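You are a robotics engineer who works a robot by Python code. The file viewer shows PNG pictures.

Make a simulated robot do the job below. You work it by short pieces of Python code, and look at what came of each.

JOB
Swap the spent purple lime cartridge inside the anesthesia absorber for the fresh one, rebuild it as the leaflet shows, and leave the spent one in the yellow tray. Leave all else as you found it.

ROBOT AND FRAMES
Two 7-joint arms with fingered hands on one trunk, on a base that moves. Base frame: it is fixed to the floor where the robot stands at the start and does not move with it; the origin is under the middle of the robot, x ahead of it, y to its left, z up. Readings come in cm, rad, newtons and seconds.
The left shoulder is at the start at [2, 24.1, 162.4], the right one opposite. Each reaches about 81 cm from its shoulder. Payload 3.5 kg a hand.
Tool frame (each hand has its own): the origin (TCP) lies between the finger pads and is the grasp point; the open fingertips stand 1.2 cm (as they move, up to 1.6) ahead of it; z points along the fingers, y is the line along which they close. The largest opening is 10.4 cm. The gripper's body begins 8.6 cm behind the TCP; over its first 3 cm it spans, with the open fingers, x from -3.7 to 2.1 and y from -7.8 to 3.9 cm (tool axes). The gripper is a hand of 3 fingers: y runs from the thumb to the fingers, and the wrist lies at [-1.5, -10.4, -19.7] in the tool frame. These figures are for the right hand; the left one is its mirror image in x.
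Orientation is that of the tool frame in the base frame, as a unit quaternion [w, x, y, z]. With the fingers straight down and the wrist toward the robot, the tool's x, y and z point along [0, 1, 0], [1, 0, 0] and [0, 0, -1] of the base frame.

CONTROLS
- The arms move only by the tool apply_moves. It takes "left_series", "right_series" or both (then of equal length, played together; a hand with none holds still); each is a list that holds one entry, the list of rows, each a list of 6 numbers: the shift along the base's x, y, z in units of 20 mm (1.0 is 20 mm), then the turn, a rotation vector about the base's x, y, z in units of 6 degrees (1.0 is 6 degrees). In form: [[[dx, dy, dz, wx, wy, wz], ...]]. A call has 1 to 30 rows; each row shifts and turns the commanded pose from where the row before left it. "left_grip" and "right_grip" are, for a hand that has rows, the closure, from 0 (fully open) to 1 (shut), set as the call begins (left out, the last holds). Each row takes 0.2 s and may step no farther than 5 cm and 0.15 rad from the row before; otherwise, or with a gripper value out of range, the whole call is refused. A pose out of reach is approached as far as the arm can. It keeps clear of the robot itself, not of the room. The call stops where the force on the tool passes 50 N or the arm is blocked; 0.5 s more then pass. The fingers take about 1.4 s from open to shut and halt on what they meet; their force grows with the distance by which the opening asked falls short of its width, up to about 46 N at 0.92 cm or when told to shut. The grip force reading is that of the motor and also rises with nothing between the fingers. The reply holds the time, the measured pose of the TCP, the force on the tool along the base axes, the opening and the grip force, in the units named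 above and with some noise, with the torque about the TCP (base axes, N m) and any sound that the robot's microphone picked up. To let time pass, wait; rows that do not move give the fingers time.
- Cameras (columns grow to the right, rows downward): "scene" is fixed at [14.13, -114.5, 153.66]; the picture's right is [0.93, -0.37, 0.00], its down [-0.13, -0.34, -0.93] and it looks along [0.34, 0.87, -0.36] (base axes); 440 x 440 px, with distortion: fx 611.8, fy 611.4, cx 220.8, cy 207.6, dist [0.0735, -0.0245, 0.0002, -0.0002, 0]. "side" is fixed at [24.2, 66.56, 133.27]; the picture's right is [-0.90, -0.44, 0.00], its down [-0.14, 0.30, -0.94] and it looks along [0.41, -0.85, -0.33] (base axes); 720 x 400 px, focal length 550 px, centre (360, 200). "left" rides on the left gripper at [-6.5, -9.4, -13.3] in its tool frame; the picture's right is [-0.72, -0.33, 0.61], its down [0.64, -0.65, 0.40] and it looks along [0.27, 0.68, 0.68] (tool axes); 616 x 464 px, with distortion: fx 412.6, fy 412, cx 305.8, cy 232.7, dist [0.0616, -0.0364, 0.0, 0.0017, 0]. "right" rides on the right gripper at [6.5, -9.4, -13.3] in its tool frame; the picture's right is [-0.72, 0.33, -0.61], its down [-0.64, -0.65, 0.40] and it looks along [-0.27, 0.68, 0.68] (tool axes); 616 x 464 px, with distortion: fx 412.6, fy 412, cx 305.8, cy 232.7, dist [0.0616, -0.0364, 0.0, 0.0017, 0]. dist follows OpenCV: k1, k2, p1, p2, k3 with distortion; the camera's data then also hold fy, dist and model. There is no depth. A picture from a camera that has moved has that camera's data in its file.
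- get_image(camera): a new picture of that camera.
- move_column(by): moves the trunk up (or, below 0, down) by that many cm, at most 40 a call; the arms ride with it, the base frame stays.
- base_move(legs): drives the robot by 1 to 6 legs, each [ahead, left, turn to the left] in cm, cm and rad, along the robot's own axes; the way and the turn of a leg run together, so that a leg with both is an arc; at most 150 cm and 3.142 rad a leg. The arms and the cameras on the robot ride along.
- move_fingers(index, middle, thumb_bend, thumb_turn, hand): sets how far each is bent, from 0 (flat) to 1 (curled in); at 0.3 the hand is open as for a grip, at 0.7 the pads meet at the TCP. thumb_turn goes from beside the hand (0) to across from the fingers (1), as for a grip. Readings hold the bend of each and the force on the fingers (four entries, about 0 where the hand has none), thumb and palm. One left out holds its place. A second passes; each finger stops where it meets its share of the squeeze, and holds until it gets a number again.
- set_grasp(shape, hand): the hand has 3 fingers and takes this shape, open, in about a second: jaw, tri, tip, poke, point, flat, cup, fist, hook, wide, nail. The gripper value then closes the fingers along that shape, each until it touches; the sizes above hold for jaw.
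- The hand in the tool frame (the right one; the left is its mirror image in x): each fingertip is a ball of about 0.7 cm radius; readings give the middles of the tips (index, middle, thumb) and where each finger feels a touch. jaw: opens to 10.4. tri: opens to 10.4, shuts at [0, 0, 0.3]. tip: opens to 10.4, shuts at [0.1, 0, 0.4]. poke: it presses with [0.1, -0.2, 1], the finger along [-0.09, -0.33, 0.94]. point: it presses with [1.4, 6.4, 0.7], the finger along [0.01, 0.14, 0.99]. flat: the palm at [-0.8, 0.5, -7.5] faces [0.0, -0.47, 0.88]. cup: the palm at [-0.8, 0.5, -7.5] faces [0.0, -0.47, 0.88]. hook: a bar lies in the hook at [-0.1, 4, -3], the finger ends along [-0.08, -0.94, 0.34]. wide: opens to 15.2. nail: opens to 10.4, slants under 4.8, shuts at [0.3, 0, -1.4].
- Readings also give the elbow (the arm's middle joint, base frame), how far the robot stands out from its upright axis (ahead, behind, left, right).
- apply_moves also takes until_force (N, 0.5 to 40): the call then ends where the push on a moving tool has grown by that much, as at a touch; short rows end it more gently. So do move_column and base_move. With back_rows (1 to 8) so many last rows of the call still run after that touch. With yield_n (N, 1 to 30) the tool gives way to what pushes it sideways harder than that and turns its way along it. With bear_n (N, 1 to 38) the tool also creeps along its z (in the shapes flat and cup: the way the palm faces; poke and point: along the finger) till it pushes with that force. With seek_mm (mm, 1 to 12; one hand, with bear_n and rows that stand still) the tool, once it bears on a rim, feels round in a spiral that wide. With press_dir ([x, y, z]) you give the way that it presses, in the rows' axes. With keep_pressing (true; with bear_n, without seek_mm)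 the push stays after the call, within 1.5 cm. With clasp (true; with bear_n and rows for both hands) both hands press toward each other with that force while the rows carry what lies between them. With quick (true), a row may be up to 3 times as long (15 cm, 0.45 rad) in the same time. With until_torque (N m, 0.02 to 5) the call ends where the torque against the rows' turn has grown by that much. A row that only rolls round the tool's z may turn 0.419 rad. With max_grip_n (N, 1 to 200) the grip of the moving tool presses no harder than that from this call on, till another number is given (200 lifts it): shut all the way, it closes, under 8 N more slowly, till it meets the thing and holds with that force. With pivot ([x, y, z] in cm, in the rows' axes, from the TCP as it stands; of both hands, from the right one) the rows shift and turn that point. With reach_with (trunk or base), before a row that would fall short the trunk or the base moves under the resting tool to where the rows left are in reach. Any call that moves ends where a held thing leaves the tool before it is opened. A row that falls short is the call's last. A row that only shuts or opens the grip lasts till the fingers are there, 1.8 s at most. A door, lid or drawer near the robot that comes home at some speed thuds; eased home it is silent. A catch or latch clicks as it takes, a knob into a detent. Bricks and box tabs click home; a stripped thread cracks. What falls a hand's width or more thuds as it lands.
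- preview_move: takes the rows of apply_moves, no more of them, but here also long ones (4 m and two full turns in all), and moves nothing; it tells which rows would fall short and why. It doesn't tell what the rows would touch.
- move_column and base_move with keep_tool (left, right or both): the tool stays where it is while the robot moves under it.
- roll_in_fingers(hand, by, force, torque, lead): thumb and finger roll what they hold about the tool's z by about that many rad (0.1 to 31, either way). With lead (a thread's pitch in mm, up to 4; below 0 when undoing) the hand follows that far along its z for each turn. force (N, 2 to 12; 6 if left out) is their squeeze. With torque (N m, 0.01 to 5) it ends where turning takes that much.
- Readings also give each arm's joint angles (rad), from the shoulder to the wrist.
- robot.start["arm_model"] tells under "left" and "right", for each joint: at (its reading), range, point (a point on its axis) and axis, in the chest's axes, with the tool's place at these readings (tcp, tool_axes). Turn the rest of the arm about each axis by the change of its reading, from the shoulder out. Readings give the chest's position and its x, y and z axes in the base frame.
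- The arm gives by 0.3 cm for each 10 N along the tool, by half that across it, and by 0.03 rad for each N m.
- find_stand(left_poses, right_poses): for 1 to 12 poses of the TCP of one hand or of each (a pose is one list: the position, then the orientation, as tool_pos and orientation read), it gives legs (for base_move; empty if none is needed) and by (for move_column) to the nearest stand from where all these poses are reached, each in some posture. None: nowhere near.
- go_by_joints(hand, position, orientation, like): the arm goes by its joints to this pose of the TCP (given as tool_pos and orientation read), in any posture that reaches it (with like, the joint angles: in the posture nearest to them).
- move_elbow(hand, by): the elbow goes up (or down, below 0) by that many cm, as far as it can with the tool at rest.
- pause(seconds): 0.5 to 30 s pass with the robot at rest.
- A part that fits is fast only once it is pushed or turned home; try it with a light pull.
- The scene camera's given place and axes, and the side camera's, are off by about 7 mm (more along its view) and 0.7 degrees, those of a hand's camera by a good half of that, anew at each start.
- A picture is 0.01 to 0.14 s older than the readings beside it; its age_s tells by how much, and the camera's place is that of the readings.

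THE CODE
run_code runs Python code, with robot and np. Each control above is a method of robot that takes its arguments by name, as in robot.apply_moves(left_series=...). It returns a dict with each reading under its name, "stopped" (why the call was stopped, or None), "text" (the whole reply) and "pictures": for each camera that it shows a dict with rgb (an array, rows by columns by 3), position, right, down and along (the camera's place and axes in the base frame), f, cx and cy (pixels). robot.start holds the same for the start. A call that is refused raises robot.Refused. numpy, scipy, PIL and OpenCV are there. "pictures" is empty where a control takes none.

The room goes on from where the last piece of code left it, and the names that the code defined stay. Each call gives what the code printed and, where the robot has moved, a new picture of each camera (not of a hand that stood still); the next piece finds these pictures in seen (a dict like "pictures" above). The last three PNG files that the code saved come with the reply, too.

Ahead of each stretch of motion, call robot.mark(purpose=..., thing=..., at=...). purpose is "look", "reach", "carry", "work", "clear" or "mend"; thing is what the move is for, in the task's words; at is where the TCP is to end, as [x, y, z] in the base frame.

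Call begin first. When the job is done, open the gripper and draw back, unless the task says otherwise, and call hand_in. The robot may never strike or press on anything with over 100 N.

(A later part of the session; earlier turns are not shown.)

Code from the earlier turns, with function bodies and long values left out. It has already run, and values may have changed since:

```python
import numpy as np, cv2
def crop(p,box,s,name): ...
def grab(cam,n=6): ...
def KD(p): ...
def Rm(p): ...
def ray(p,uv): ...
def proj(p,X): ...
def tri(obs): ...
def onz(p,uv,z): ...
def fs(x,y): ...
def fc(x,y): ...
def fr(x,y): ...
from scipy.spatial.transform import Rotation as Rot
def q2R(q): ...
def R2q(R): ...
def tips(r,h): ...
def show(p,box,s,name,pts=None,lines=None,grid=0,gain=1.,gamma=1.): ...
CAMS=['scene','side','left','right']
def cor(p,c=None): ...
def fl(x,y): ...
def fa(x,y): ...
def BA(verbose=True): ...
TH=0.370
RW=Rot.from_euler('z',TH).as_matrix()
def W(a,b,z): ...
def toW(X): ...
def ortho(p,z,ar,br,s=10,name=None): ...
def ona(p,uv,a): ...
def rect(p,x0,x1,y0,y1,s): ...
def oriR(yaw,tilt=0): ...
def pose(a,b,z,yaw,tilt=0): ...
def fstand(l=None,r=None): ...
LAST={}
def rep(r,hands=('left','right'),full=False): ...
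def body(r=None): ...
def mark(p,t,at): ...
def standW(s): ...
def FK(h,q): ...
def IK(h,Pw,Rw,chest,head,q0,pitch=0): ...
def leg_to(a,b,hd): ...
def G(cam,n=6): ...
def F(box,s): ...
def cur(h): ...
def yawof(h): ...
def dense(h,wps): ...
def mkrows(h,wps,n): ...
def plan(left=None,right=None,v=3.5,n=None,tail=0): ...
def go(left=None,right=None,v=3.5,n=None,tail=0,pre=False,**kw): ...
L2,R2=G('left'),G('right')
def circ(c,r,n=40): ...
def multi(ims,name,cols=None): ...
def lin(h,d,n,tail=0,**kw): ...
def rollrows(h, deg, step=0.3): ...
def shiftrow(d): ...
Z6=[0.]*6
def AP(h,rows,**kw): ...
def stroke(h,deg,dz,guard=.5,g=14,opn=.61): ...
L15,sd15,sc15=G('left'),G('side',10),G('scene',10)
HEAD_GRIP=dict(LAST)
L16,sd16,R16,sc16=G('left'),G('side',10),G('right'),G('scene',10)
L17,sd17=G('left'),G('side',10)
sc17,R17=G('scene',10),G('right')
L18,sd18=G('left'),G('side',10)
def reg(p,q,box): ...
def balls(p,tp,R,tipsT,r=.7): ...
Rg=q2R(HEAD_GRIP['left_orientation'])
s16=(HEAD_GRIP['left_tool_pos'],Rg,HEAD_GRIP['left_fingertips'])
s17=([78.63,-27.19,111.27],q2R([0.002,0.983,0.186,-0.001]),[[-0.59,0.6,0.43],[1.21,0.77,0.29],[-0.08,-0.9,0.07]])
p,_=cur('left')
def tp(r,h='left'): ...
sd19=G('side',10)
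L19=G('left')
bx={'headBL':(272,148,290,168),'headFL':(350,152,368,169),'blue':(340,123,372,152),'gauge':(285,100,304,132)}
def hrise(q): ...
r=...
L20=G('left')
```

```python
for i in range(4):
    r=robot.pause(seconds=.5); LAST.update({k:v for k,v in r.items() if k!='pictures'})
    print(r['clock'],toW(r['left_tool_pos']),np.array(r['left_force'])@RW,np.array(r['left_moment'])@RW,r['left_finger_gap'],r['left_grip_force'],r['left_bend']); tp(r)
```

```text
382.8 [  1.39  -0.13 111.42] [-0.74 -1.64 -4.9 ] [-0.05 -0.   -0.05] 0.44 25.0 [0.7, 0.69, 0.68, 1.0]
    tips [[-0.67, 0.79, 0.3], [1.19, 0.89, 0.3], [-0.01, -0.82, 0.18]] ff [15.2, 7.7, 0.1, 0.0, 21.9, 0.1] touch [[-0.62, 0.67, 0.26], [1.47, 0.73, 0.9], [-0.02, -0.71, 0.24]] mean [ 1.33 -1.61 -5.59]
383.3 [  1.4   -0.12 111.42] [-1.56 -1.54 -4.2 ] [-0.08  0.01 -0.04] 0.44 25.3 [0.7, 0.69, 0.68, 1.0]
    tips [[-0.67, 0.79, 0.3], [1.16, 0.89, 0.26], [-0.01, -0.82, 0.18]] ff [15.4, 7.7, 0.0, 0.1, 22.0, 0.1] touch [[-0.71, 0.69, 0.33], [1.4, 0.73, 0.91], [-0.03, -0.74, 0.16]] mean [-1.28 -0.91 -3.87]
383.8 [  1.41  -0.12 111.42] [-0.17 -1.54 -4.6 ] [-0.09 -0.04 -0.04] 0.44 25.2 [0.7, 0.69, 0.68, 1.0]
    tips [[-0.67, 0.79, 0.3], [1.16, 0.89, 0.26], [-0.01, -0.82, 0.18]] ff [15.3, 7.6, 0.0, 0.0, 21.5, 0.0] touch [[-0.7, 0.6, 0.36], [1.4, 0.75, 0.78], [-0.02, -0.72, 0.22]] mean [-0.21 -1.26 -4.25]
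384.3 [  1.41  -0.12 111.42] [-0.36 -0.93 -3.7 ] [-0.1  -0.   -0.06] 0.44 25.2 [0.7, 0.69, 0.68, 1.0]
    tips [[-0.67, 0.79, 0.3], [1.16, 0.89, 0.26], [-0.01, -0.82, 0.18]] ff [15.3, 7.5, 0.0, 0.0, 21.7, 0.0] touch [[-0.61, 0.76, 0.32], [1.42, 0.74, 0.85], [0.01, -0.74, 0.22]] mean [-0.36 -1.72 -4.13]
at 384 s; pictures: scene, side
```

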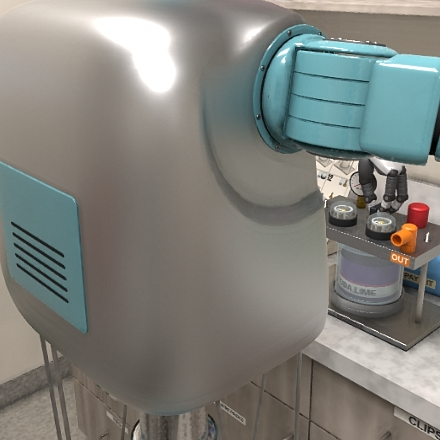

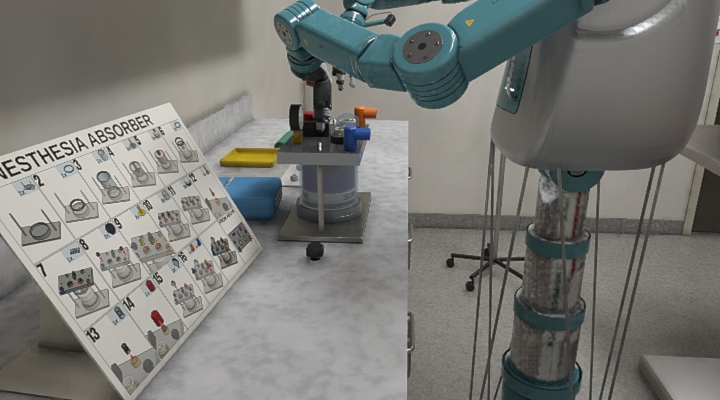

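```python
mark('mend','feel whether the absorber head is free and how heavy it is',W(-2.3,-11.9,110.1))
r=go([tuple(cur('left')[0])+(-90,)],[(-2,-17,115,85),(-2.3,-11.9,113.5,90),(-2.3,-11.9,110.7,90)],v=2.5,left_grip=.72,right_grip=1.,max_grip_n=8)
sdA=G('side',6)
bx={'headBL':(272,148,290,168),'headFL':(350,152,368,169),'blue':(340,123,372,152),'gauge':(285,100,304,132)}
def hrise(q): return {k:np.round(np.array(reg(sdA,q,b),float),2).tolist() for k,b in bx.items()}
r=AP('right',[shiftrow((0,0,-.15))]*8,until_force=3); tp(r,'right')
for i in range(4):
    r=AP('right',[shiftrow((0,0,-.22)),Z6,Z6]); tp(r,'right'); hr=hrise(G('side',6)); print(hr)
    if hr['blue'][1]<-.8 or r['right_force'][2]>22: break
```

```text
t 387.2 stopped: None
  left W [  1.4    0.04 111.54] yaw -89.8 z [ 0. -0. -1.] F [-0.33 -0.3  -0.4 ] M [ 0.01 -0.03  0.  ] gap 2.62 grip 0.2 ff [0.0, 0.0, 0.1, 0.1, 0.0, 0.0] q [0.963, 0.192, -0.838, 1.269, 1.25, -1.391, -0.813] elb [-19.07  27.15 125.67]
  right W [ -2.22 -11.9  110.9 ] yaw 89.9 z [ 0.  0. -1.] F [ 0.32 -0.02  0.2 ] M [ 0.   -0.02 -0.02] gap 0.0 grip 7.8 ff [0.0, 0.0, 0.0, 0.1, 0.0, 0.0] q [1.349, 0.693, -1.59, 1.56, 1.88, -0.93, -0.894] elb [-20.31 -41.55 136.1 ]
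  KEYS {"left joints allow a turn about the tool's z of": [0.698, -2.269], "right joints allow a turn about the tool's z of": [3.491, -2.269]}
t388.7 [ -2.22 -11.64 110.51] yaw 89.9 F [0.  0.  1.1] M [-0.01 -0.01  0.  ] gap 0.0 g 8.1 q [ 1.34  0.69 -1.59  1.55  1.88 -0.93 -0.9 ] stopped in row 5 (right hand): the force on the tool changed by as much as was asked; the commanded pose now lies on the row's line, as far along as the tool got  []
    tips [[0.17, 0.55, 0.41], [-0.88, -0.12, -5.88], [-0.07, -0.43, 0.26]] ff [0.1, 0.0, 0.0, 0.0, 0.0, 0.1] touch None mean [0. 0. 0.]
t389.3 [ -2.21 -11.61 110.48] yaw 89.9 F [-0.43 -1.12  4.7 ] M [-0.    0.02 -0.02] gap 0.0 g 7.9 q [ 1.34  0.69 -1.59  1.55  1.88 -0.93 -0.9 ]   []
    tips [[0.15, 0.44, 0.36], [-0.88, -0.12, -5.88], [-0.07, -0.43, 0.26]] ff [0.0, 0.0, 0.0, 0.0, 0.0, 0.1] touch None mean [-0.47 -0.4   5.46]
{'headBL': [0.01, 0.0], 'headFL': [0.01, -0.05], 'blue': [-0.02, 0.03], 'gauge': [0.03, 0.02]}
t390.0 [ -2.21 -11.59 110.47] yaw 89.9 F [ 0.97 -0.81  8.2 ] M [0.01 0.05 0.01] gap 0.0 g 8.0 q [ 1.34  0.69 -1.59  1.55  1.88 -0.93 -0.9 ]   []
    tips [[0.15, 0.44, 0.36], [-0.88, -0.12, -5.88], [-0.07, -0.43, 0.26]] ff [0.0, 0.1, 0.0, 0.0, 0.1, 0.0] touch None mean [ 0.07 -0.03  7.43]
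{'headBL': [-0.05, -0.02], 'headFL': [-0.07, -0.24], 'blue': [-0.21, -0.03], 'gauge': [-0.06, -0.01]}
t390.7 [ -2.15 -11.77 110.25] yaw 89.8 F [-0.44 -0.58  9.3 ] M [-0.05  0.05  0.01] gap 0.0 g 7.7 q [ 1.33  0.69 -1.58  1.55  1.87 -0.93 -0.9 ]   []
    tips [[0.19, 0.34, 0.43], [-0.88, -0.12, -5.88], [-0.28, -0.14, 0.33]] ff [0.0, 0.0, 0.0, 0.0, 0.1, 0.0] touch None mean [-0.12 -0.9  10.04]
{'headBL': [-0.16, -0.09], 'headFL': [-0.16, -0.27], 'blue': [-0.39, -0.09], 'gauge': [-0.12, -0.09]}
t391.4 [ -2.31 -11.78 110.04] yaw 89.9 F [-2.83 -0.94  9.7 ] M [-0.02  0.04  0.  ] gap 0.0 g 7.8 q [ 1.33  0.69 -1.58  1.55  1.88 -0.92 -0.91]   []
    tips [[0.33, -0.5, -0.01], [-0.88, -0.12, -5.88], [-0.42, 0.59, -0.16]] ff [0.1, 0.1, 0.0, 0.0, 19.2, 0.0] touch [None, None, [-0.11, 0.11, 0.32]] mean [-3.8  -0.61  9.84]
{'headBL': [-0.19, 0.0], 'headFL': [-0.41, 0.08], 'blue': [-0.54, 0.09], 'gauge': [-0.28, 0.02]}
at 391 s; pictures: scene, right, left, side
```

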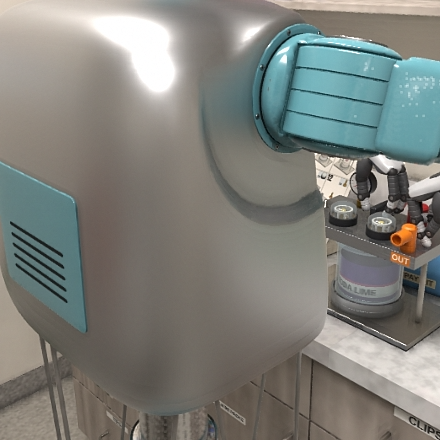

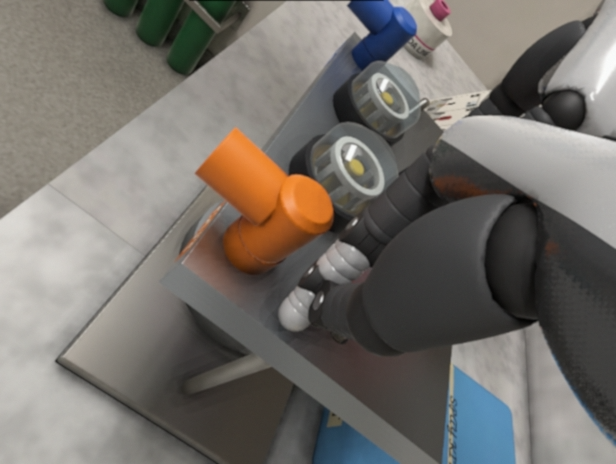

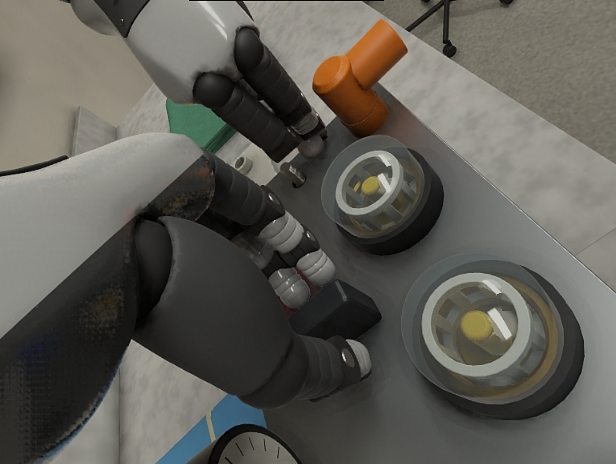

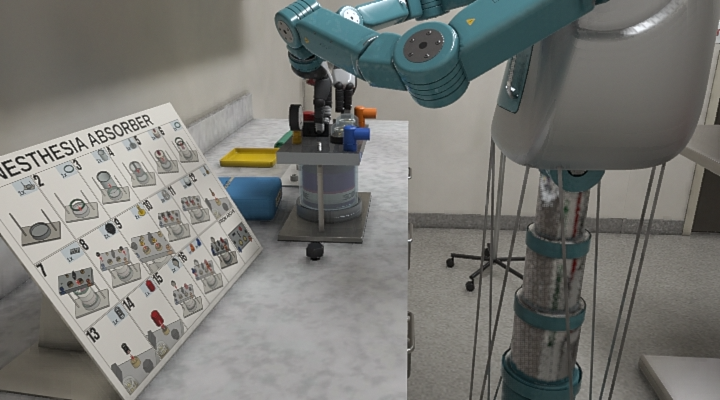

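```python
def flatR(h,beta=0,lean=0):
    # palm faces the middle, fingers down; beta tilts the fingers forward, lean tilts the tips inward
    s=1 if h=='right' else -1
    n=np.array([0,s,0.]); f=np.array([0,0,-1.])
    Rl=Rot.from_euler('x',s*np.radians(lean)).as_matrix(); n=Rl@n; f=Rl@f
    Rb=Rot.from_euler('y',-np.radians(beta)).as_matrix(); n=Rb@n; f=Rb@f
    c,d=.883,.469
    y=-d*n+c*f; z=c*n+d*f; y/=np.linalg.norm(y); z/=np.linalg.norm(z); x=np.cross(y,z)
    return RW@np.array([x,y,z]).T
tipT=np.array([0,10.6,-2.])
for zc in (141.8,152,160):
  for beta in (0,20,40):
    for zt in (108.2,114,93.3):
        R=flatR('right',beta); P=W(0.2,-13.8,zt)-R@tipT
        q,e,el=IK('right',P,R,W(-46.5,0,zc),TH,np.array([.9,.5,-1.1,1.8,.5,-1.5,2.]))
        print(zc,beta,zt,q,round(e,2),el,toW(P))
print('towel',[toW(onz(cor(L2),uv,z)) for z in (92.05,) for uv in [(309,67),(215,150)]],[toW(onz(cor(L15),uv,94)) for uv in [(189,122),(262,42),(232,170),(290,108)]])
```

```text
141.8 0 108.2 [ 1.08  0.61 -1.08  1.63  1.45 -1.43  2.46] 0.0 [-20.77 -39.17 130.56] [  0.2   -7.06 116.62]
141.8 0 114 [ 1.25  0.64 -1.15  1.66  1.58 -1.46  2.53] 0.0 [-19.61 -39.86 134.83] [  0.2   -7.06 122.42]
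141.8 0 93.3 [ 0.72  0.45 -0.92  1.37  1.16 -1.32  2.19] 0.0 [-24.54 -35.1  121.86] [  0.2   -7.06 101.72]
141.8 20 108.2 [ 0.68  0.62 -0.76  2.03  0.96 -1.44  2.47] 0.0 [-26.81 -39.99 123.06] [ -2.68  -7.06 116.12]
141.8 20 114 [ 0.89  0.68 -0.84  2.07  1.11 -1.47  2.59] 0.0 [-24.03 -41.42 127.75] [ -2.68  -7.06 121.92]
141.8 20 93.3 [ 0.34  0.47 -0.67  1.74  0.72 -1.18  2.16] 0.0 [-33.02 -36.01 116.44] [ -2.68  -7.06 101.22]
141.8 40 108.2 [ 0.2   0.48 -0.5   2.26  0.47 -1.32  2.2 ] 0.0 [-36.58 -36.72 115.44] [ -5.21  -7.06 114.65]
141.8 40 114 [ 0.39  0.53 -0.54  2.35  0.58 -1.47  2.35] 0.0 [-32.17 -38.14 117.98] [ -5.21  -7.06 120.45]
141.8 40 93.3 [ 0.01  0.42 -0.55  1.86  0.37 -0.84  2.02] 0.0 [-41.65 -34.91 113.66] [-5.21 -7.06 99.75]
152 0 108.2 [ 0.81  0.51 -0.96  1.49  1.24 -1.37  2.29] 0.0 [-23.42 -36.72 134.3 ] [  0.2   -7.06 116.62]
152 0 114 [ 0.95  0.57 -1.02  1.59  1.35 -1.41  2.4 ] 0.0 [-21.88 -38.3  137.75] [  0.2   -7.06 122.42]
152 0 93.3 [ 0.63  0.28 -0.86  0.99  1.08 -1.14  1.91] 0.0 [-25.5  -30.36 129.26] [  0.2   -7.06 101.72]
152 20 108.2 [ 0.41  0.51 -0.68  1.86  0.77 -1.29  2.25] 0.0 [-31.6  -37.16 127.93] [ -2.68  -7.06 116.12]
152 20 114 [ 0.54  0.57 -0.71  1.97  0.86 -1.39  2.37] 0.0 [-29.05 -38.76 130.48] [ -2.68  -7.06 121.92]
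152 20 93.3 [ 0.32  0.38 -0.75  1.39  0.73 -0.88  1.99] 0.0 [-33.56 -33.52 125.38] [ -2.68  -7.06 101.22]
152 40 108.2 [ 0.04  0.44 -0.52  2.01  0.39 -0.99  2.06] 0.0 [-40.98 -35.49 124.17] [ -5.21  -7.06 114.65]
152 40 114 [ 0.11  0.46 -0.5   2.16  0.42 -1.18  2.13] 0.0 [-39.02 -36.09 124.74] [ -5.21  -7.06 120.45]
152 40 93.3 [ 0.05  0.35 -0.64  1.45  0.42 -0.49  1.91] 0.0 [-40.68 -32.77 123.24] [-5.21 -7.06 99.75]
160 0 108.2 [ 0.68  0.4  -0.89  1.27  1.12 -1.27  2.11] 0.0 [-25.13 -33.79 138.83] [  0.2   -7.06 116.62]
160 0 114 [ 0.77  0.48 -0.94  1.44  1.2  -1.35  2.25] 0.0 [-23.97 -36.   141.19] [  0.2   -7.06 122.42]
160 0 93.3 [ 0.76 -0.01 -0.82  0.2   1.24 -0.88  1.42] 0.47 [-22.35 -21.69 139.47] [  0.2   -7.06 101.72]
160 20 108.2 [ 0.32  0.44 -0.69  1.64  0.71 -1.09  2.1 ] 0.0 [-33.58 -35.25 134.05] [ -2.68  -7.06 116.12]
160 20 114 [ 0.37  0.49 -0.67  1.81  0.74 -1.24  2.21] 0.0 [-32.35 -36.61 135.25] [ -2.68  -7.06 121.92]
160 20 93.3 [ 0.39  0.27 -0.87  0.95  0.92 -0.6   1.75] 0.0 [-31.44 -30.01 133.32] [ -2.68  -7.06 101.22]
160 40 108.2 [ 0.01  0.4  -0.58  1.74  0.37 -0.73  1.99] 0.0 [-41.71 -34.36 131.65] [ -5.21  -7.06 114.65]
160 40 114 [ 0.02  0.43 -0.54  1.94  0.38 -0.92  2.04] 0.0 [-41.38 -35.24 132.02] [ -5.21  -7.06 120.45]
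160 40 93.3 [ 0.21  0.27 -0.86  0.96  0.66 -0.14  1.77] 0.0 [-36.4  -30.13 131.44] [-5.21 -7.06 99.75]
towel [array([  0.04, -54.04,  92.05]), array([ 26.05, -56.31,  92.05])] [array([ 23.92, -81.41,  94.  ]), array([ -0.25, -80.89,  94.  ]), array([ 17.49, -53.52,  94.  ]), array([  2.41, -54.21,  94.  ])]
at 391 s; pictures: none, as the robot has not moved
```

```python
def tilted(h,yaw,t):
    s=1 if h=='right' else -1
    return RW@Rot.from_euler('x',s*np.radians(t)).as_matrix()@RW.T@oriR(s*yaw)
def flatP(h,tipW,R=None,tipT=np.array([0,10.6,-2.])):
    R=flatR(h) if R is None else R
    return toW(W(*tipW)-R@tipT)
pl,_=cur('left'); pr,_=cur('right')
lw=[(pl[0],pl[1],118.5,-90),(0,9,121,tilted('left',70,5)),(-1,16,122,tilted('left',0,30)),tuple(flatP('left',(0.2,18,113)))+(flatR('left'),)]
rw=[(pr[0],pr[1],116,90),(-2,-15,120,tilted('right',70,5)),(-1,-17,122,tilted('right',0,30)),tuple(flatP('right',(0.2,-18.4,113)))+(flatR('right'),)]
a=plan(lw[:2],rw[:2]); print(len(a['left_series'][0]))
a=plan(lw,rw,v=4.2); print(len(a['left_series'][0]))
```

```text
8
28
at 391 s; pictures: none, as the robot has not moved
```

```python
print(np.abs(tilted('left',-90,62)-flatR('left')).max(),np.abs(tilted('right',-90,62)-flatR('right')).max())
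tx=robot.preview_move(**a)['text']; print(tx)
if tx.startswith('every row'):
    mark('mend','take the absorber head by its two ends instead of the fin',W(*rw[-1][:3]))
    r=rep(robot.apply_moves(**a,left_grip=.6,right_grip=.6,max_grip_n=200))
    if not r['stopped']:
        for h in ('right','left'):
            r=robot.set_grasp(shape='flat',hand=h); rep(r,[h]); print(r[h+'_fingertips'],r[h+'_bend'],[toW(t) for t in tips(r,h)])
        S21={c:G(c,4) for c in CAMS}
        multi([show(S21['side'],(200,0,480,260),2.4,None,gamma=.7),show(S21['scene'],(220,60,440,320),2.4,None,gamma=.7),show(S21['left'],(0,0,616,464),1.08,None,gamma=.7),show(S21['right'],(0,0,616,464),1.08,None,gamma=.7)],'a.png',2)
```

```text
0.00038946623491764587 0.00038946623491764587
every row is in reach
left fingertips at the last pose, as now bent (base frame): [[73.9, -16.2, 119.4], [72.3, -16.8, 119.5], [74.1, -18.3, 123.4]]
right fingertips at the last pose, as now bent (base frame): [[82.0, -38.1, 121.4], [82.8, -43.6, 123.8], [81.5, -38.9, 120.5]]
t 397.5 stopped: None
  left W [  0.24  11.24 121.43] yaw 90.5 z [ 0.   -0.88 -0.47] F [-0.95  0.05  0.  ] M [0.   0.01 0.01] gap 3.79 grip 0.1 ff [0.1, 0.1, 0.0, 0.1, 0.0, 0.0] q [0.939, 0.564, -0.649, 1.674, 1.344, -1.775, 2.402] elb [-21.85  38.09 127.61]
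  right W [  0.28 -11.77 120.88] yaw -89.7 z [ 0.    0.89 -0.46] F [ 0.39  0.17 -0.2 ] M [0.   0.01 0.01] gap 4.27 grip 0.0 ff [0.0, 0.0, 0.1, 0.1, 0.0, 0.1] q [1.489, 0.787, -1.511, 1.665, 1.792, -1.229, 2.391] elb [-21.43 -43.98 139.81]
  KEYS {"left joints allow a turn about the tool's z of": [1.745, -1.047], "right joints allow a turn about the tool's z of": [1.396, -6.283]}
t 398.4 stopped: None
  right W [  0.28 -11.77 120.88] yaw -89.7 z [ 0.    0.89 -0.46] F [-0.51  0.63 -0.4 ] M [ 0.    0.   -0.03] gap 9.59 grip 0.2 ff [0.0, 0.1, 0.0, 0.1, 0.1, 0.0] q [1.489, 0.787, -1.511, 1.665, 1.791, -1.23, 2.391] elb [-21.43 -43.98 139.81]
[[1.14, 9.38, -2.16], [-1.12, 9.97, -1.2], [4.72, 5.27, -4.56]] [0.03, 0.05, 0.33, 0.08] [array([  1.44, -18.04, 113.58]), array([ -0.82, -17.46, 112.6 ]), array([  5.01, -18.26, 118.34])]
t 399.3 stopped: None
  left W [  0.23  11.25 121.44] yaw 90.3 z [ 0.   -0.88 -0.47] F [ 0.01 -1.08 -0.1 ] M [-0.03  0.03  0.  ] gap 9.62 grip 0.2 ff [0.0, 0.0, 0.0, 0.1, 0.0, 0.0] q [0.939, 0.564, -0.649, 1.676, 1.344, -1.775, 2.4] elb [-21.96  38.56 127.63]
[[-1.06, 9.19, -1.97], [1.1, 10.19, -1.65], [-4.81, 5.21, -4.45]] [0.05, 0.03, 0.33, 0.17] [array([  1.27,  17.3 , 114.25]), array([ -0.89,  17.49, 113.22]), array([  5.02,  17.64, 118.92])]
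at 399 s; pictures: scene, right, left, side, a.png
```

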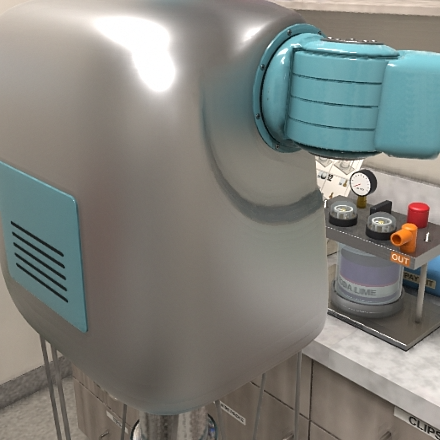

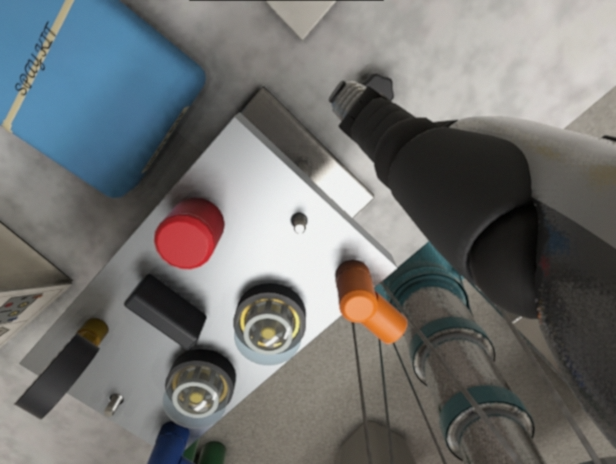

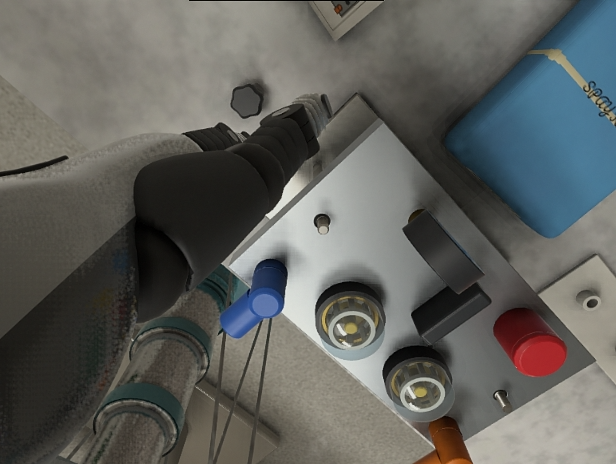

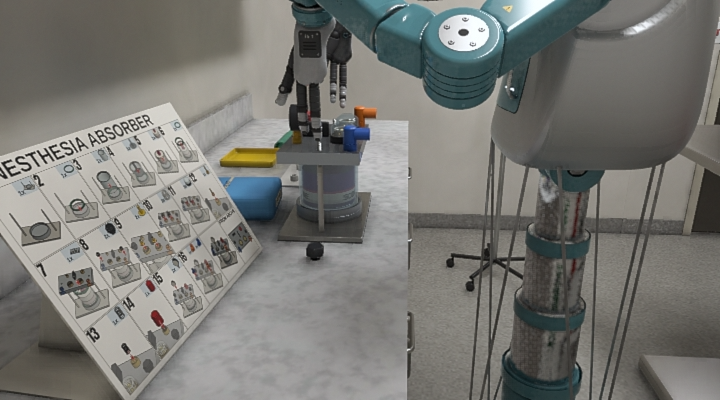

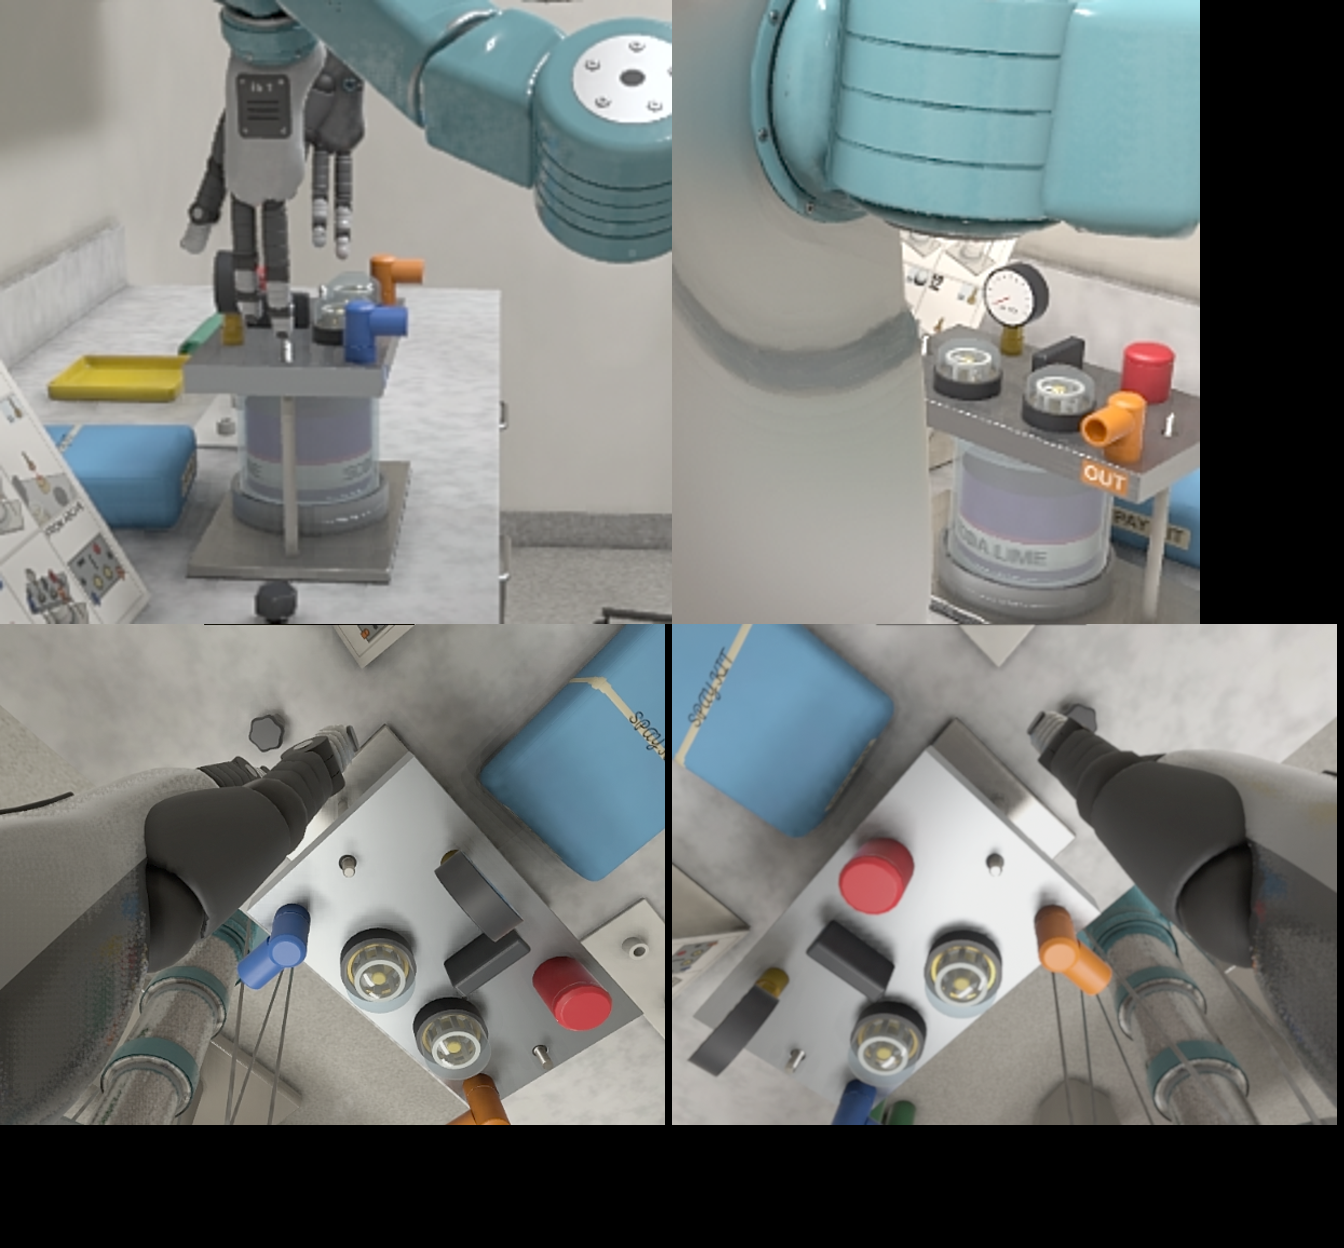

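```python
def tipsW(h): return np.array([toW(t) for t in tips(LAST,h)])
def target(h,mid,R):
    tT=np.array(LAST[h+'_fingertips'])[:2].mean(0)
    return tuple(toW(W(*mid)-R@tT))+(R,)
r=go([target('left',(.3,14.6,110.5),flatR('left',-4)),target('left',(.3,14.2,108.05),flatR('left',-4))],[target('right',(.3,-15.1,110.3),flatR('right',-4)),target('right',(.3,-14.7,108.05),flatR('right',-4))],v=1.6)
print(tipsW('left'),tipsW('right'),LAST['left_fingertips'],LAST['right_fingertips'])
S22={c:G(c,4) for c in CAMS}
multi([show(cor(S22['side']),(260,70,400,200),4.6,None,np.vstack([tips(LAST,'left')]),gamma=.7),show(S22['scene'],(330,170,440,290),5,None,gamma=.7)],'a.png',2)
```

```text
t 401.2 stopped: None
  left W [  0.88   8.08 115.71] yaw 97.2 z [-0.03 -0.88 -0.47] F [ 0.28  1.28 -0.5 ] M [-0.02  0.02 -0.01] gap 9.62 grip 0.0 ff [0.0, 0.1, 0.1, 0.0, 0.0, 0.1] q [0.894, 0.466, -0.723, 1.545, 1.272, -1.702, 2.361] elb [-21.55  35.26 125.7 ]
  right W [  0.57  -8.19 115.7 ] yaw -97.4 z [-0.04  0.88 -0.47] F [-0.22 -0.02  0.4 ] M [-0.04 -0.07 -0.02] gap 0.0 grip 0.1 ff [0.0, 0.1, 0.1, 0.1, 0.1, 0.0] q [1.401, 0.644, -1.538, 1.531, 1.772, -1.197, 2.391] elb [-19.22 -40.08 137.26]
  KEYS {"left joints allow a turn about the tool's z of": [1.745, -1.396], "right joints allow a turn about the tool's z of": [1.396, -3.665]}
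[[  1.65  14.76 108.37]
 [ -0.76  14.86 107.37]
 [  4.74  14.87 112.7 ]] [[  1.21 -14.41 108.36]
 [ -1.12 -14.87 107.35]
 [  4.35 -14.97 112.5 ]] [[-1.27, 9.55, -2.49], [1.06, 10.63, -2.05], [-4.08, 5.61, -4.69]] [[1.14, 9.34, -2.09], [-1.12, 10.59, -1.94], [3.98, 5.77, -4.63]]
at 401 s; pictures: scene, right, left, side, a.png
```

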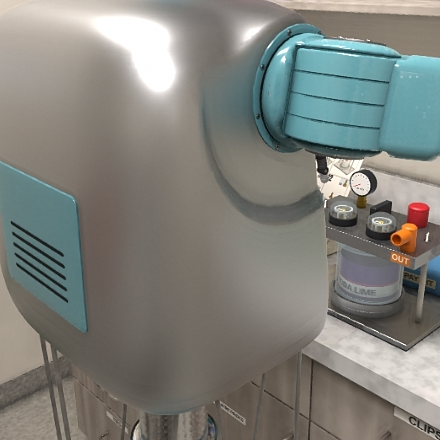

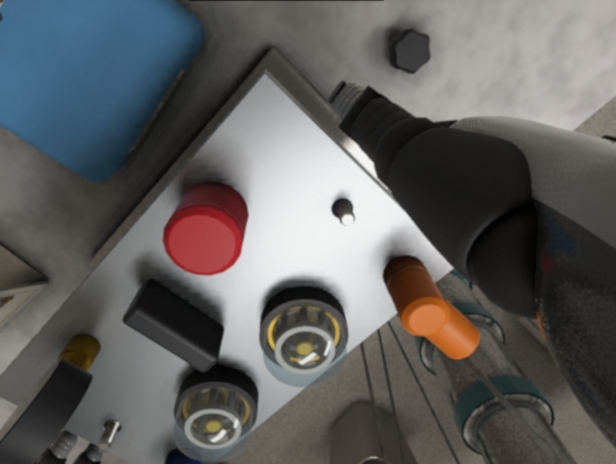

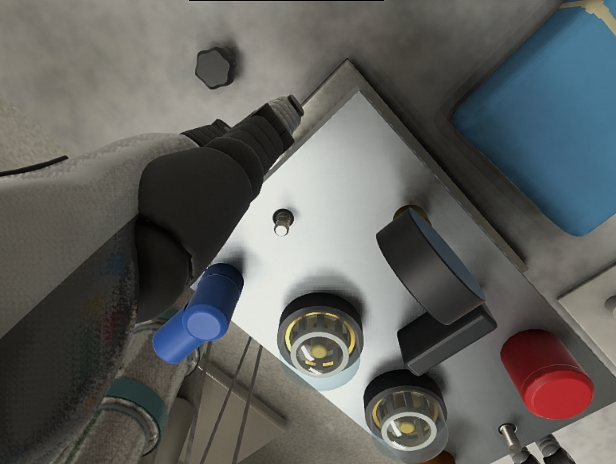

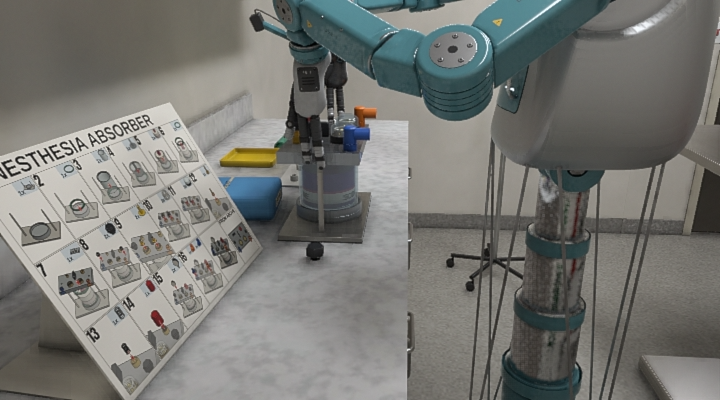

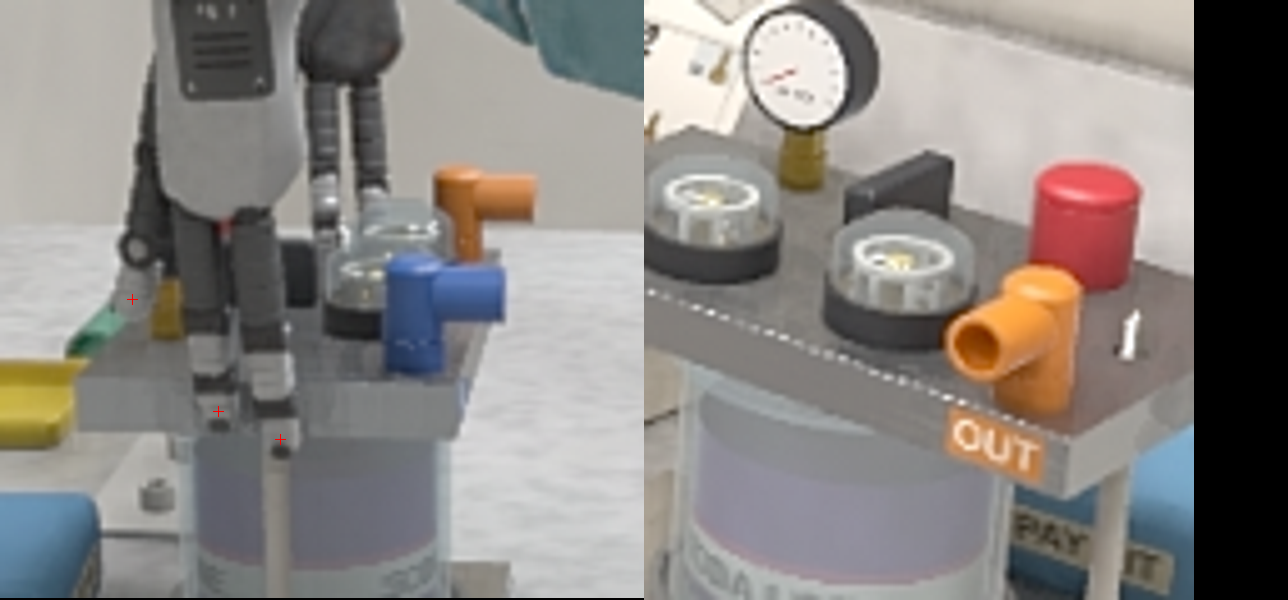

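```python
def AP2(lr,rr,**kw):
    r=robot.apply_moves(left_series=[lr],right_series=[rr],**kw); st2(r); return r
def st2(r):
    LAST.update({k:v for k,v in r.items() if k!='pictures'})
    print('t%.1f'%r['clock'],r['stopped'] or '',{k:v for k,v in r.items() if k not in robot.start and 'touch' not in k and 'mean' not in k and 'joints allow' not in k})
    for h in ('left','right'):
        R=q2R(r[h+'_orientation']); T=r.get(h+'_touch')
        print('  ',h,toW(r[h+'_tool_pos']),'z',R[:,2]@RW,'F',np.array(r.get(h+'_mean force',r[h+'_force']))@RW,'ff',r[h+'_finger forces'][:2],'tips',*tipsW(h)[:2],'touch',*([toW(np.array(r[h+'_tool_pos'])+R@np.array(t)) for t in T if t is not None] if T else []))
mark('mend','clasp the absorber head by its ends',W(.57,-7.4,115.85))
r=AP2([shiftrow((-.1,-.55,.08))]*2,[shiftrow((.1,.25,.08))]*2)
r=AP2([Z6]*8,[Z6]*8,clasp=True,bear_n=22)
```

```text
t402.1  {}
   left [  0.61   6.88 115.9 ] z [-0.03 -0.88 -0.47] F [-0.16  1.24  0.5 ] ff [0.0, 0.0] tips [  1.38  13.54 108.55] [ -1.02  13.65 107.55] touch
   right [  0.8  -7.7 115.9] z [-0.04  0.88 -0.47] F [-0.49  0.4  -0.5 ] ff [0.0, 0.0] tips [  1.45 -13.92 108.56] [ -0.89 -14.38 107.55] touch
t404.2  {}
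   left [  0.77   5.56 116.02] z [-0.03 -0.86 -0.52] F [-0.11 11.64  1.04] ff [6.7, 4.1] tips [  1.41  13.05 108.93] [ -1.07  13.01 107.9 ] touch [  1.43  12.85 109.03] [ -1.03  12.87 108.06]
   right [  0.93  -5.41 116.03] z [-0.03  0.86 -0.5 ] F [ 0.2  -9.4   0.77] ff [0.7, 4.5] tips [  1.66 -13.34 108.99] [ -0.76 -13.39 107.77] touch [  1.66 -13.12 108.93] [ -0.76 -13.12 107.85]
at 404 s; pictures: scene, right, left, side
```

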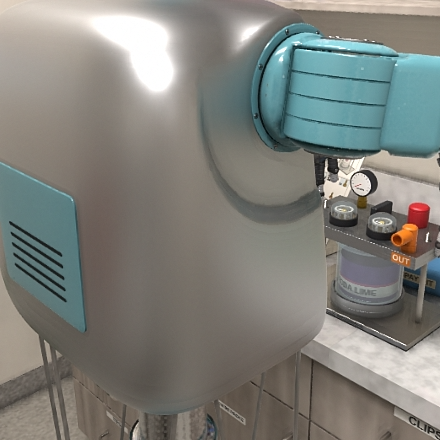

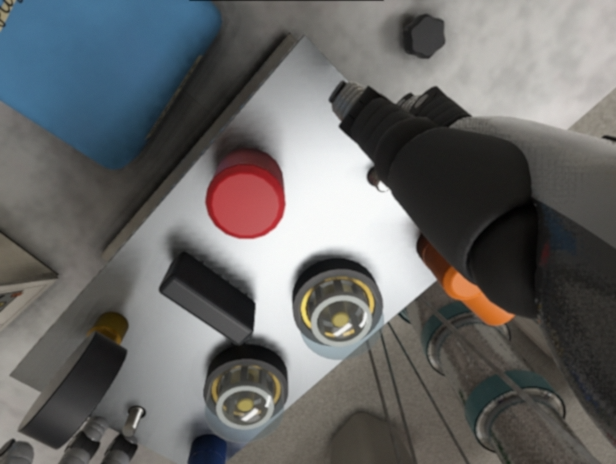

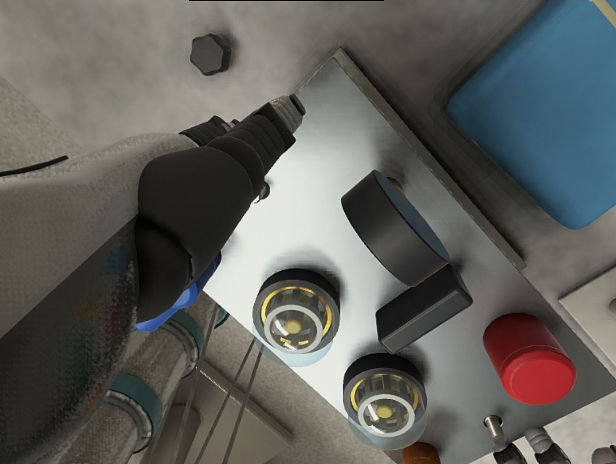

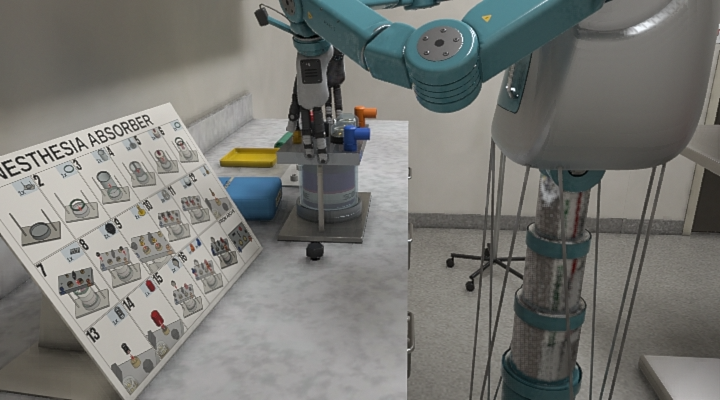

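```python
print(r['text'])
S23={c:G(c,4) for c in CAMS}
multi([show(cor(S23['left']),(440,370,616,464),4,None,None,balls(cor(S23['left']),r['right_tool_pos'],q2R(r['right_orientation']),r['right_fingertips']),gamma=.6),show(cor(S23['right']),(0,370,176,464),4,None,None,balls(cor(S23['right']),r['left_tool_pos'],q2R(r['left_orientation']),r['left_fingertips']),gamma=.6)],'a.png',1)
```

```text
clock: 404.2
left_tool_pos: [76.09, -22.13, 116.02]
left_orientation: [0.061, -0.182, 0.851, -0.488]
left_force: [-8.4, 23.0, 18.8]
left_mean force: [-4.31, 10.81, 1.04]
left_moment: [3.36, 1.48, -0.1]
left_finger_gap: 0.01
left_grip_force: 0.1
left_shape: flat
left_bend: [0.0, 0.0, 0.32, 0.0]
left_finger forces: [6.7, 4.1, 0.0, 0.0, 0.1, 0.1]
left_fingertips: [[-1.23, 9.88, -2.78], [1.16, 10.91, -2.14], [-4.08, 5.61, -4.69]]
left_touch: [[-1.24, 9.69, -2.66], [1.14, 10.69, -2.1], -]
left_joint angles: [0.942, 0.387, -0.773, 1.518, 1.218, -1.737, 2.433]
left_elbow: [46.74, -3.9, 126.26]
right_tool_pos: [80.2, -32.3, 116.03]
right_orientation: [-0.485, 0.855, 0.14, -0.118]
right_force: [5.6, -14.5, 14.3]
right_mean force: [3.59, -8.69, 0.77]
right_moment: [-2.44, -0.9, 0.16]
right_finger_gap: 0.0
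right_grip_force: 0.0
right_shape: flat
right_bend: [0.0, 0.0, 0.7, 0.0]
right_finger forces: [0.7, 4.5, 0.0, 0.0, 0.1, 0.1]
right_fingertips: [[1.26, 10.01, -3.35], [-1.08, 11.24, -2.71], [3.98, 5.77, -4.63]]
right_touch: [[1.26, 9.95, -3.13], [-1.09, 11.03, -2.52], -]
right_joint angles: [1.424, 0.562, -1.548, 1.504, 1.735, -1.218, 2.468]
right_elbow: [74.48, -69.52, 137.66]
left joints allow a turn about the tool's z of: [1.745, -1.222]
right joints allow a turn about the tool's z of: [1.396, -3.84]
trunk travel left (down, up): [-51.3, 24.1]
robot x, y, heading: [33.71, -44.79, 0.365]
stands out: [57.5, 24.0, 41.3, 44.1]
chest position: [34.02, -44.62, 141.88]
chest axes: [[0.9336, 0.3579, -0.0187], [-0.358, 0.9337, -0.001], [0.0171, 0.0076, 0.9998]]
at 404 s; pictures: a.png
```

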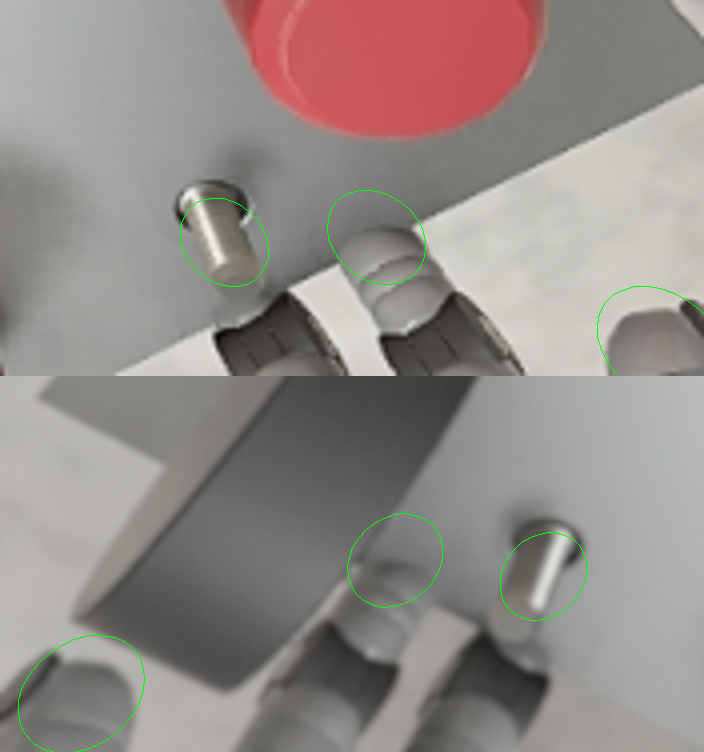

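```python
r=robot.pause(seconds=.6); st2(r); print(np.array(r['left_force'])@RW,np.array(r['right_force'])@RW,np.array(r['left_moment'])@RW,np.array(r['right_moment'])@RW)
```

```text
t404.9  {}
   left [  0.78   5.04 116.09] z [-0.03 -0.86 -0.51] F [ 0.44 15.39  5.4 ] ff [7.4, 5.8] tips [  1.46  12.94 108.98] [ -0.93  13.   107.99] touch [  1.42  12.79 108.93] [ -0.93  12.76 107.98]
   right [  1.09  -5.53 116.02] z [-0.03  0.86 -0.5 ] F [  0.56 -11.02   4.34] ff [5.2, 5.8] tips [  1.82 -13.36 108.78] [ -0.51 -13.3  107.86] touch [  1.77 -13.13 108.83] [ -0.59 -13.14 107.84]
[ 1.2  11.66  5.4 ] [ -0.12 -11.11   3.9 ] [ 1.4  -0.02 -0.09] [-1.14 -0.01  0.06]
at 405 s; pictures: scene, right, left, side
```

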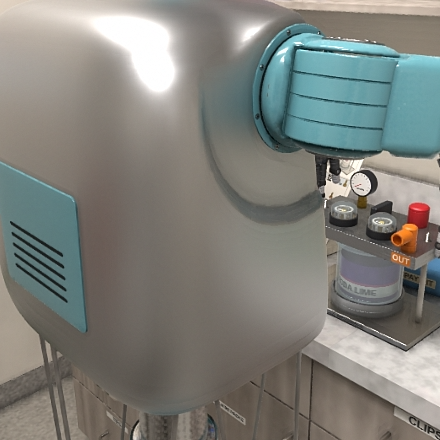

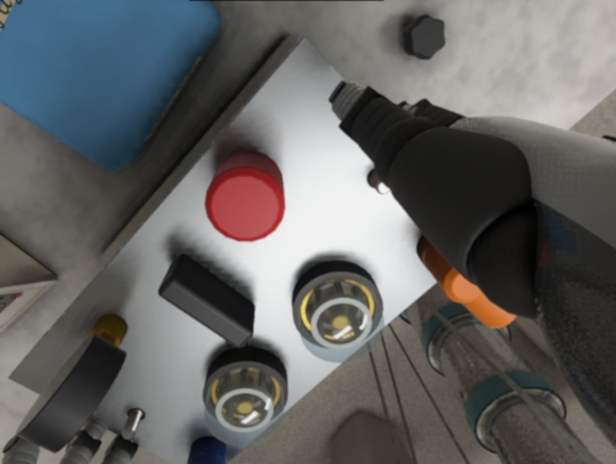

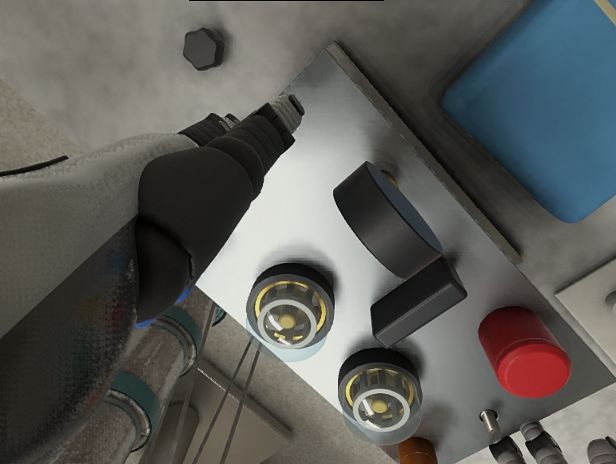

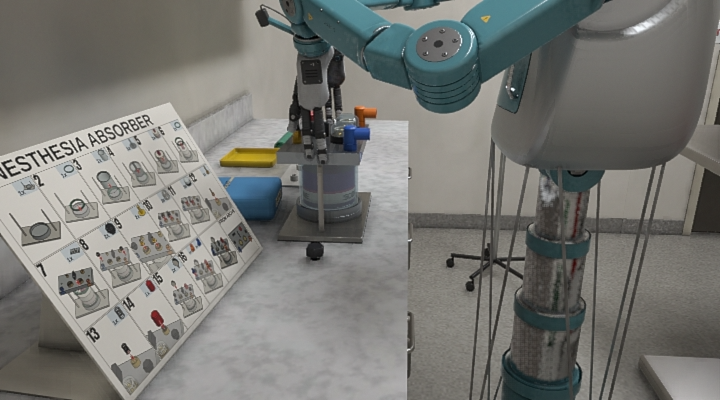

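```python
for i in range(2):
    r=AP2([shiftrow((0,0,-.2))]*2+[Z6]*2,[shiftrow((0,0,-.2))]*2+[Z6]*2)
```

```text
t406.3  {}
   left [  0.79   5.52 115.61] z [-0.03 -0.84 -0.53] F [ 0.68 21.32  6.57] ff [12.7, 10.1] tips [  1.41  12.85 108.75] [ -0.9   12.9  107.82] touch [  1.43  12.77 108.73] [ -0.92  12.8  107.8 ]
   right [  1.05  -6.15 115.59] z [-0.03  0.85 -0.53] F [  0.09 -18.71   6.01] ff [10.2, 9.6] tips [  1.72 -13.39 108.67] [ -0.56 -13.41 107.78] touch [  1.73 -13.22 108.56] [ -0.65 -13.33 107.74]
t407.6  {}
   left [  0.74   4.98 115.37] z [-0.03 -0.85 -0.53] F [ 0.37 18.73 13.04] ff [3.1, 2.3] tips [  1.38  13.08 108.42] [ -0.99  12.98 107.38] touch [  1.38  12.89 108.39] [ -0.94  12.78 107.4 ]
   right [  1.05  -5.65 115.46] z [-0.03  0.85 -0.52] F [  0.33 -16.76  11.48] ff [2.0, 1.6] tips [  1.78 -13.49 108.45] [ -0.64 -13.52 107.39] touch [  1.75 -13.18 108.43] [ -0.62 -13.19 107.33]
at 408 s; pictures: scene, right, left, side
```

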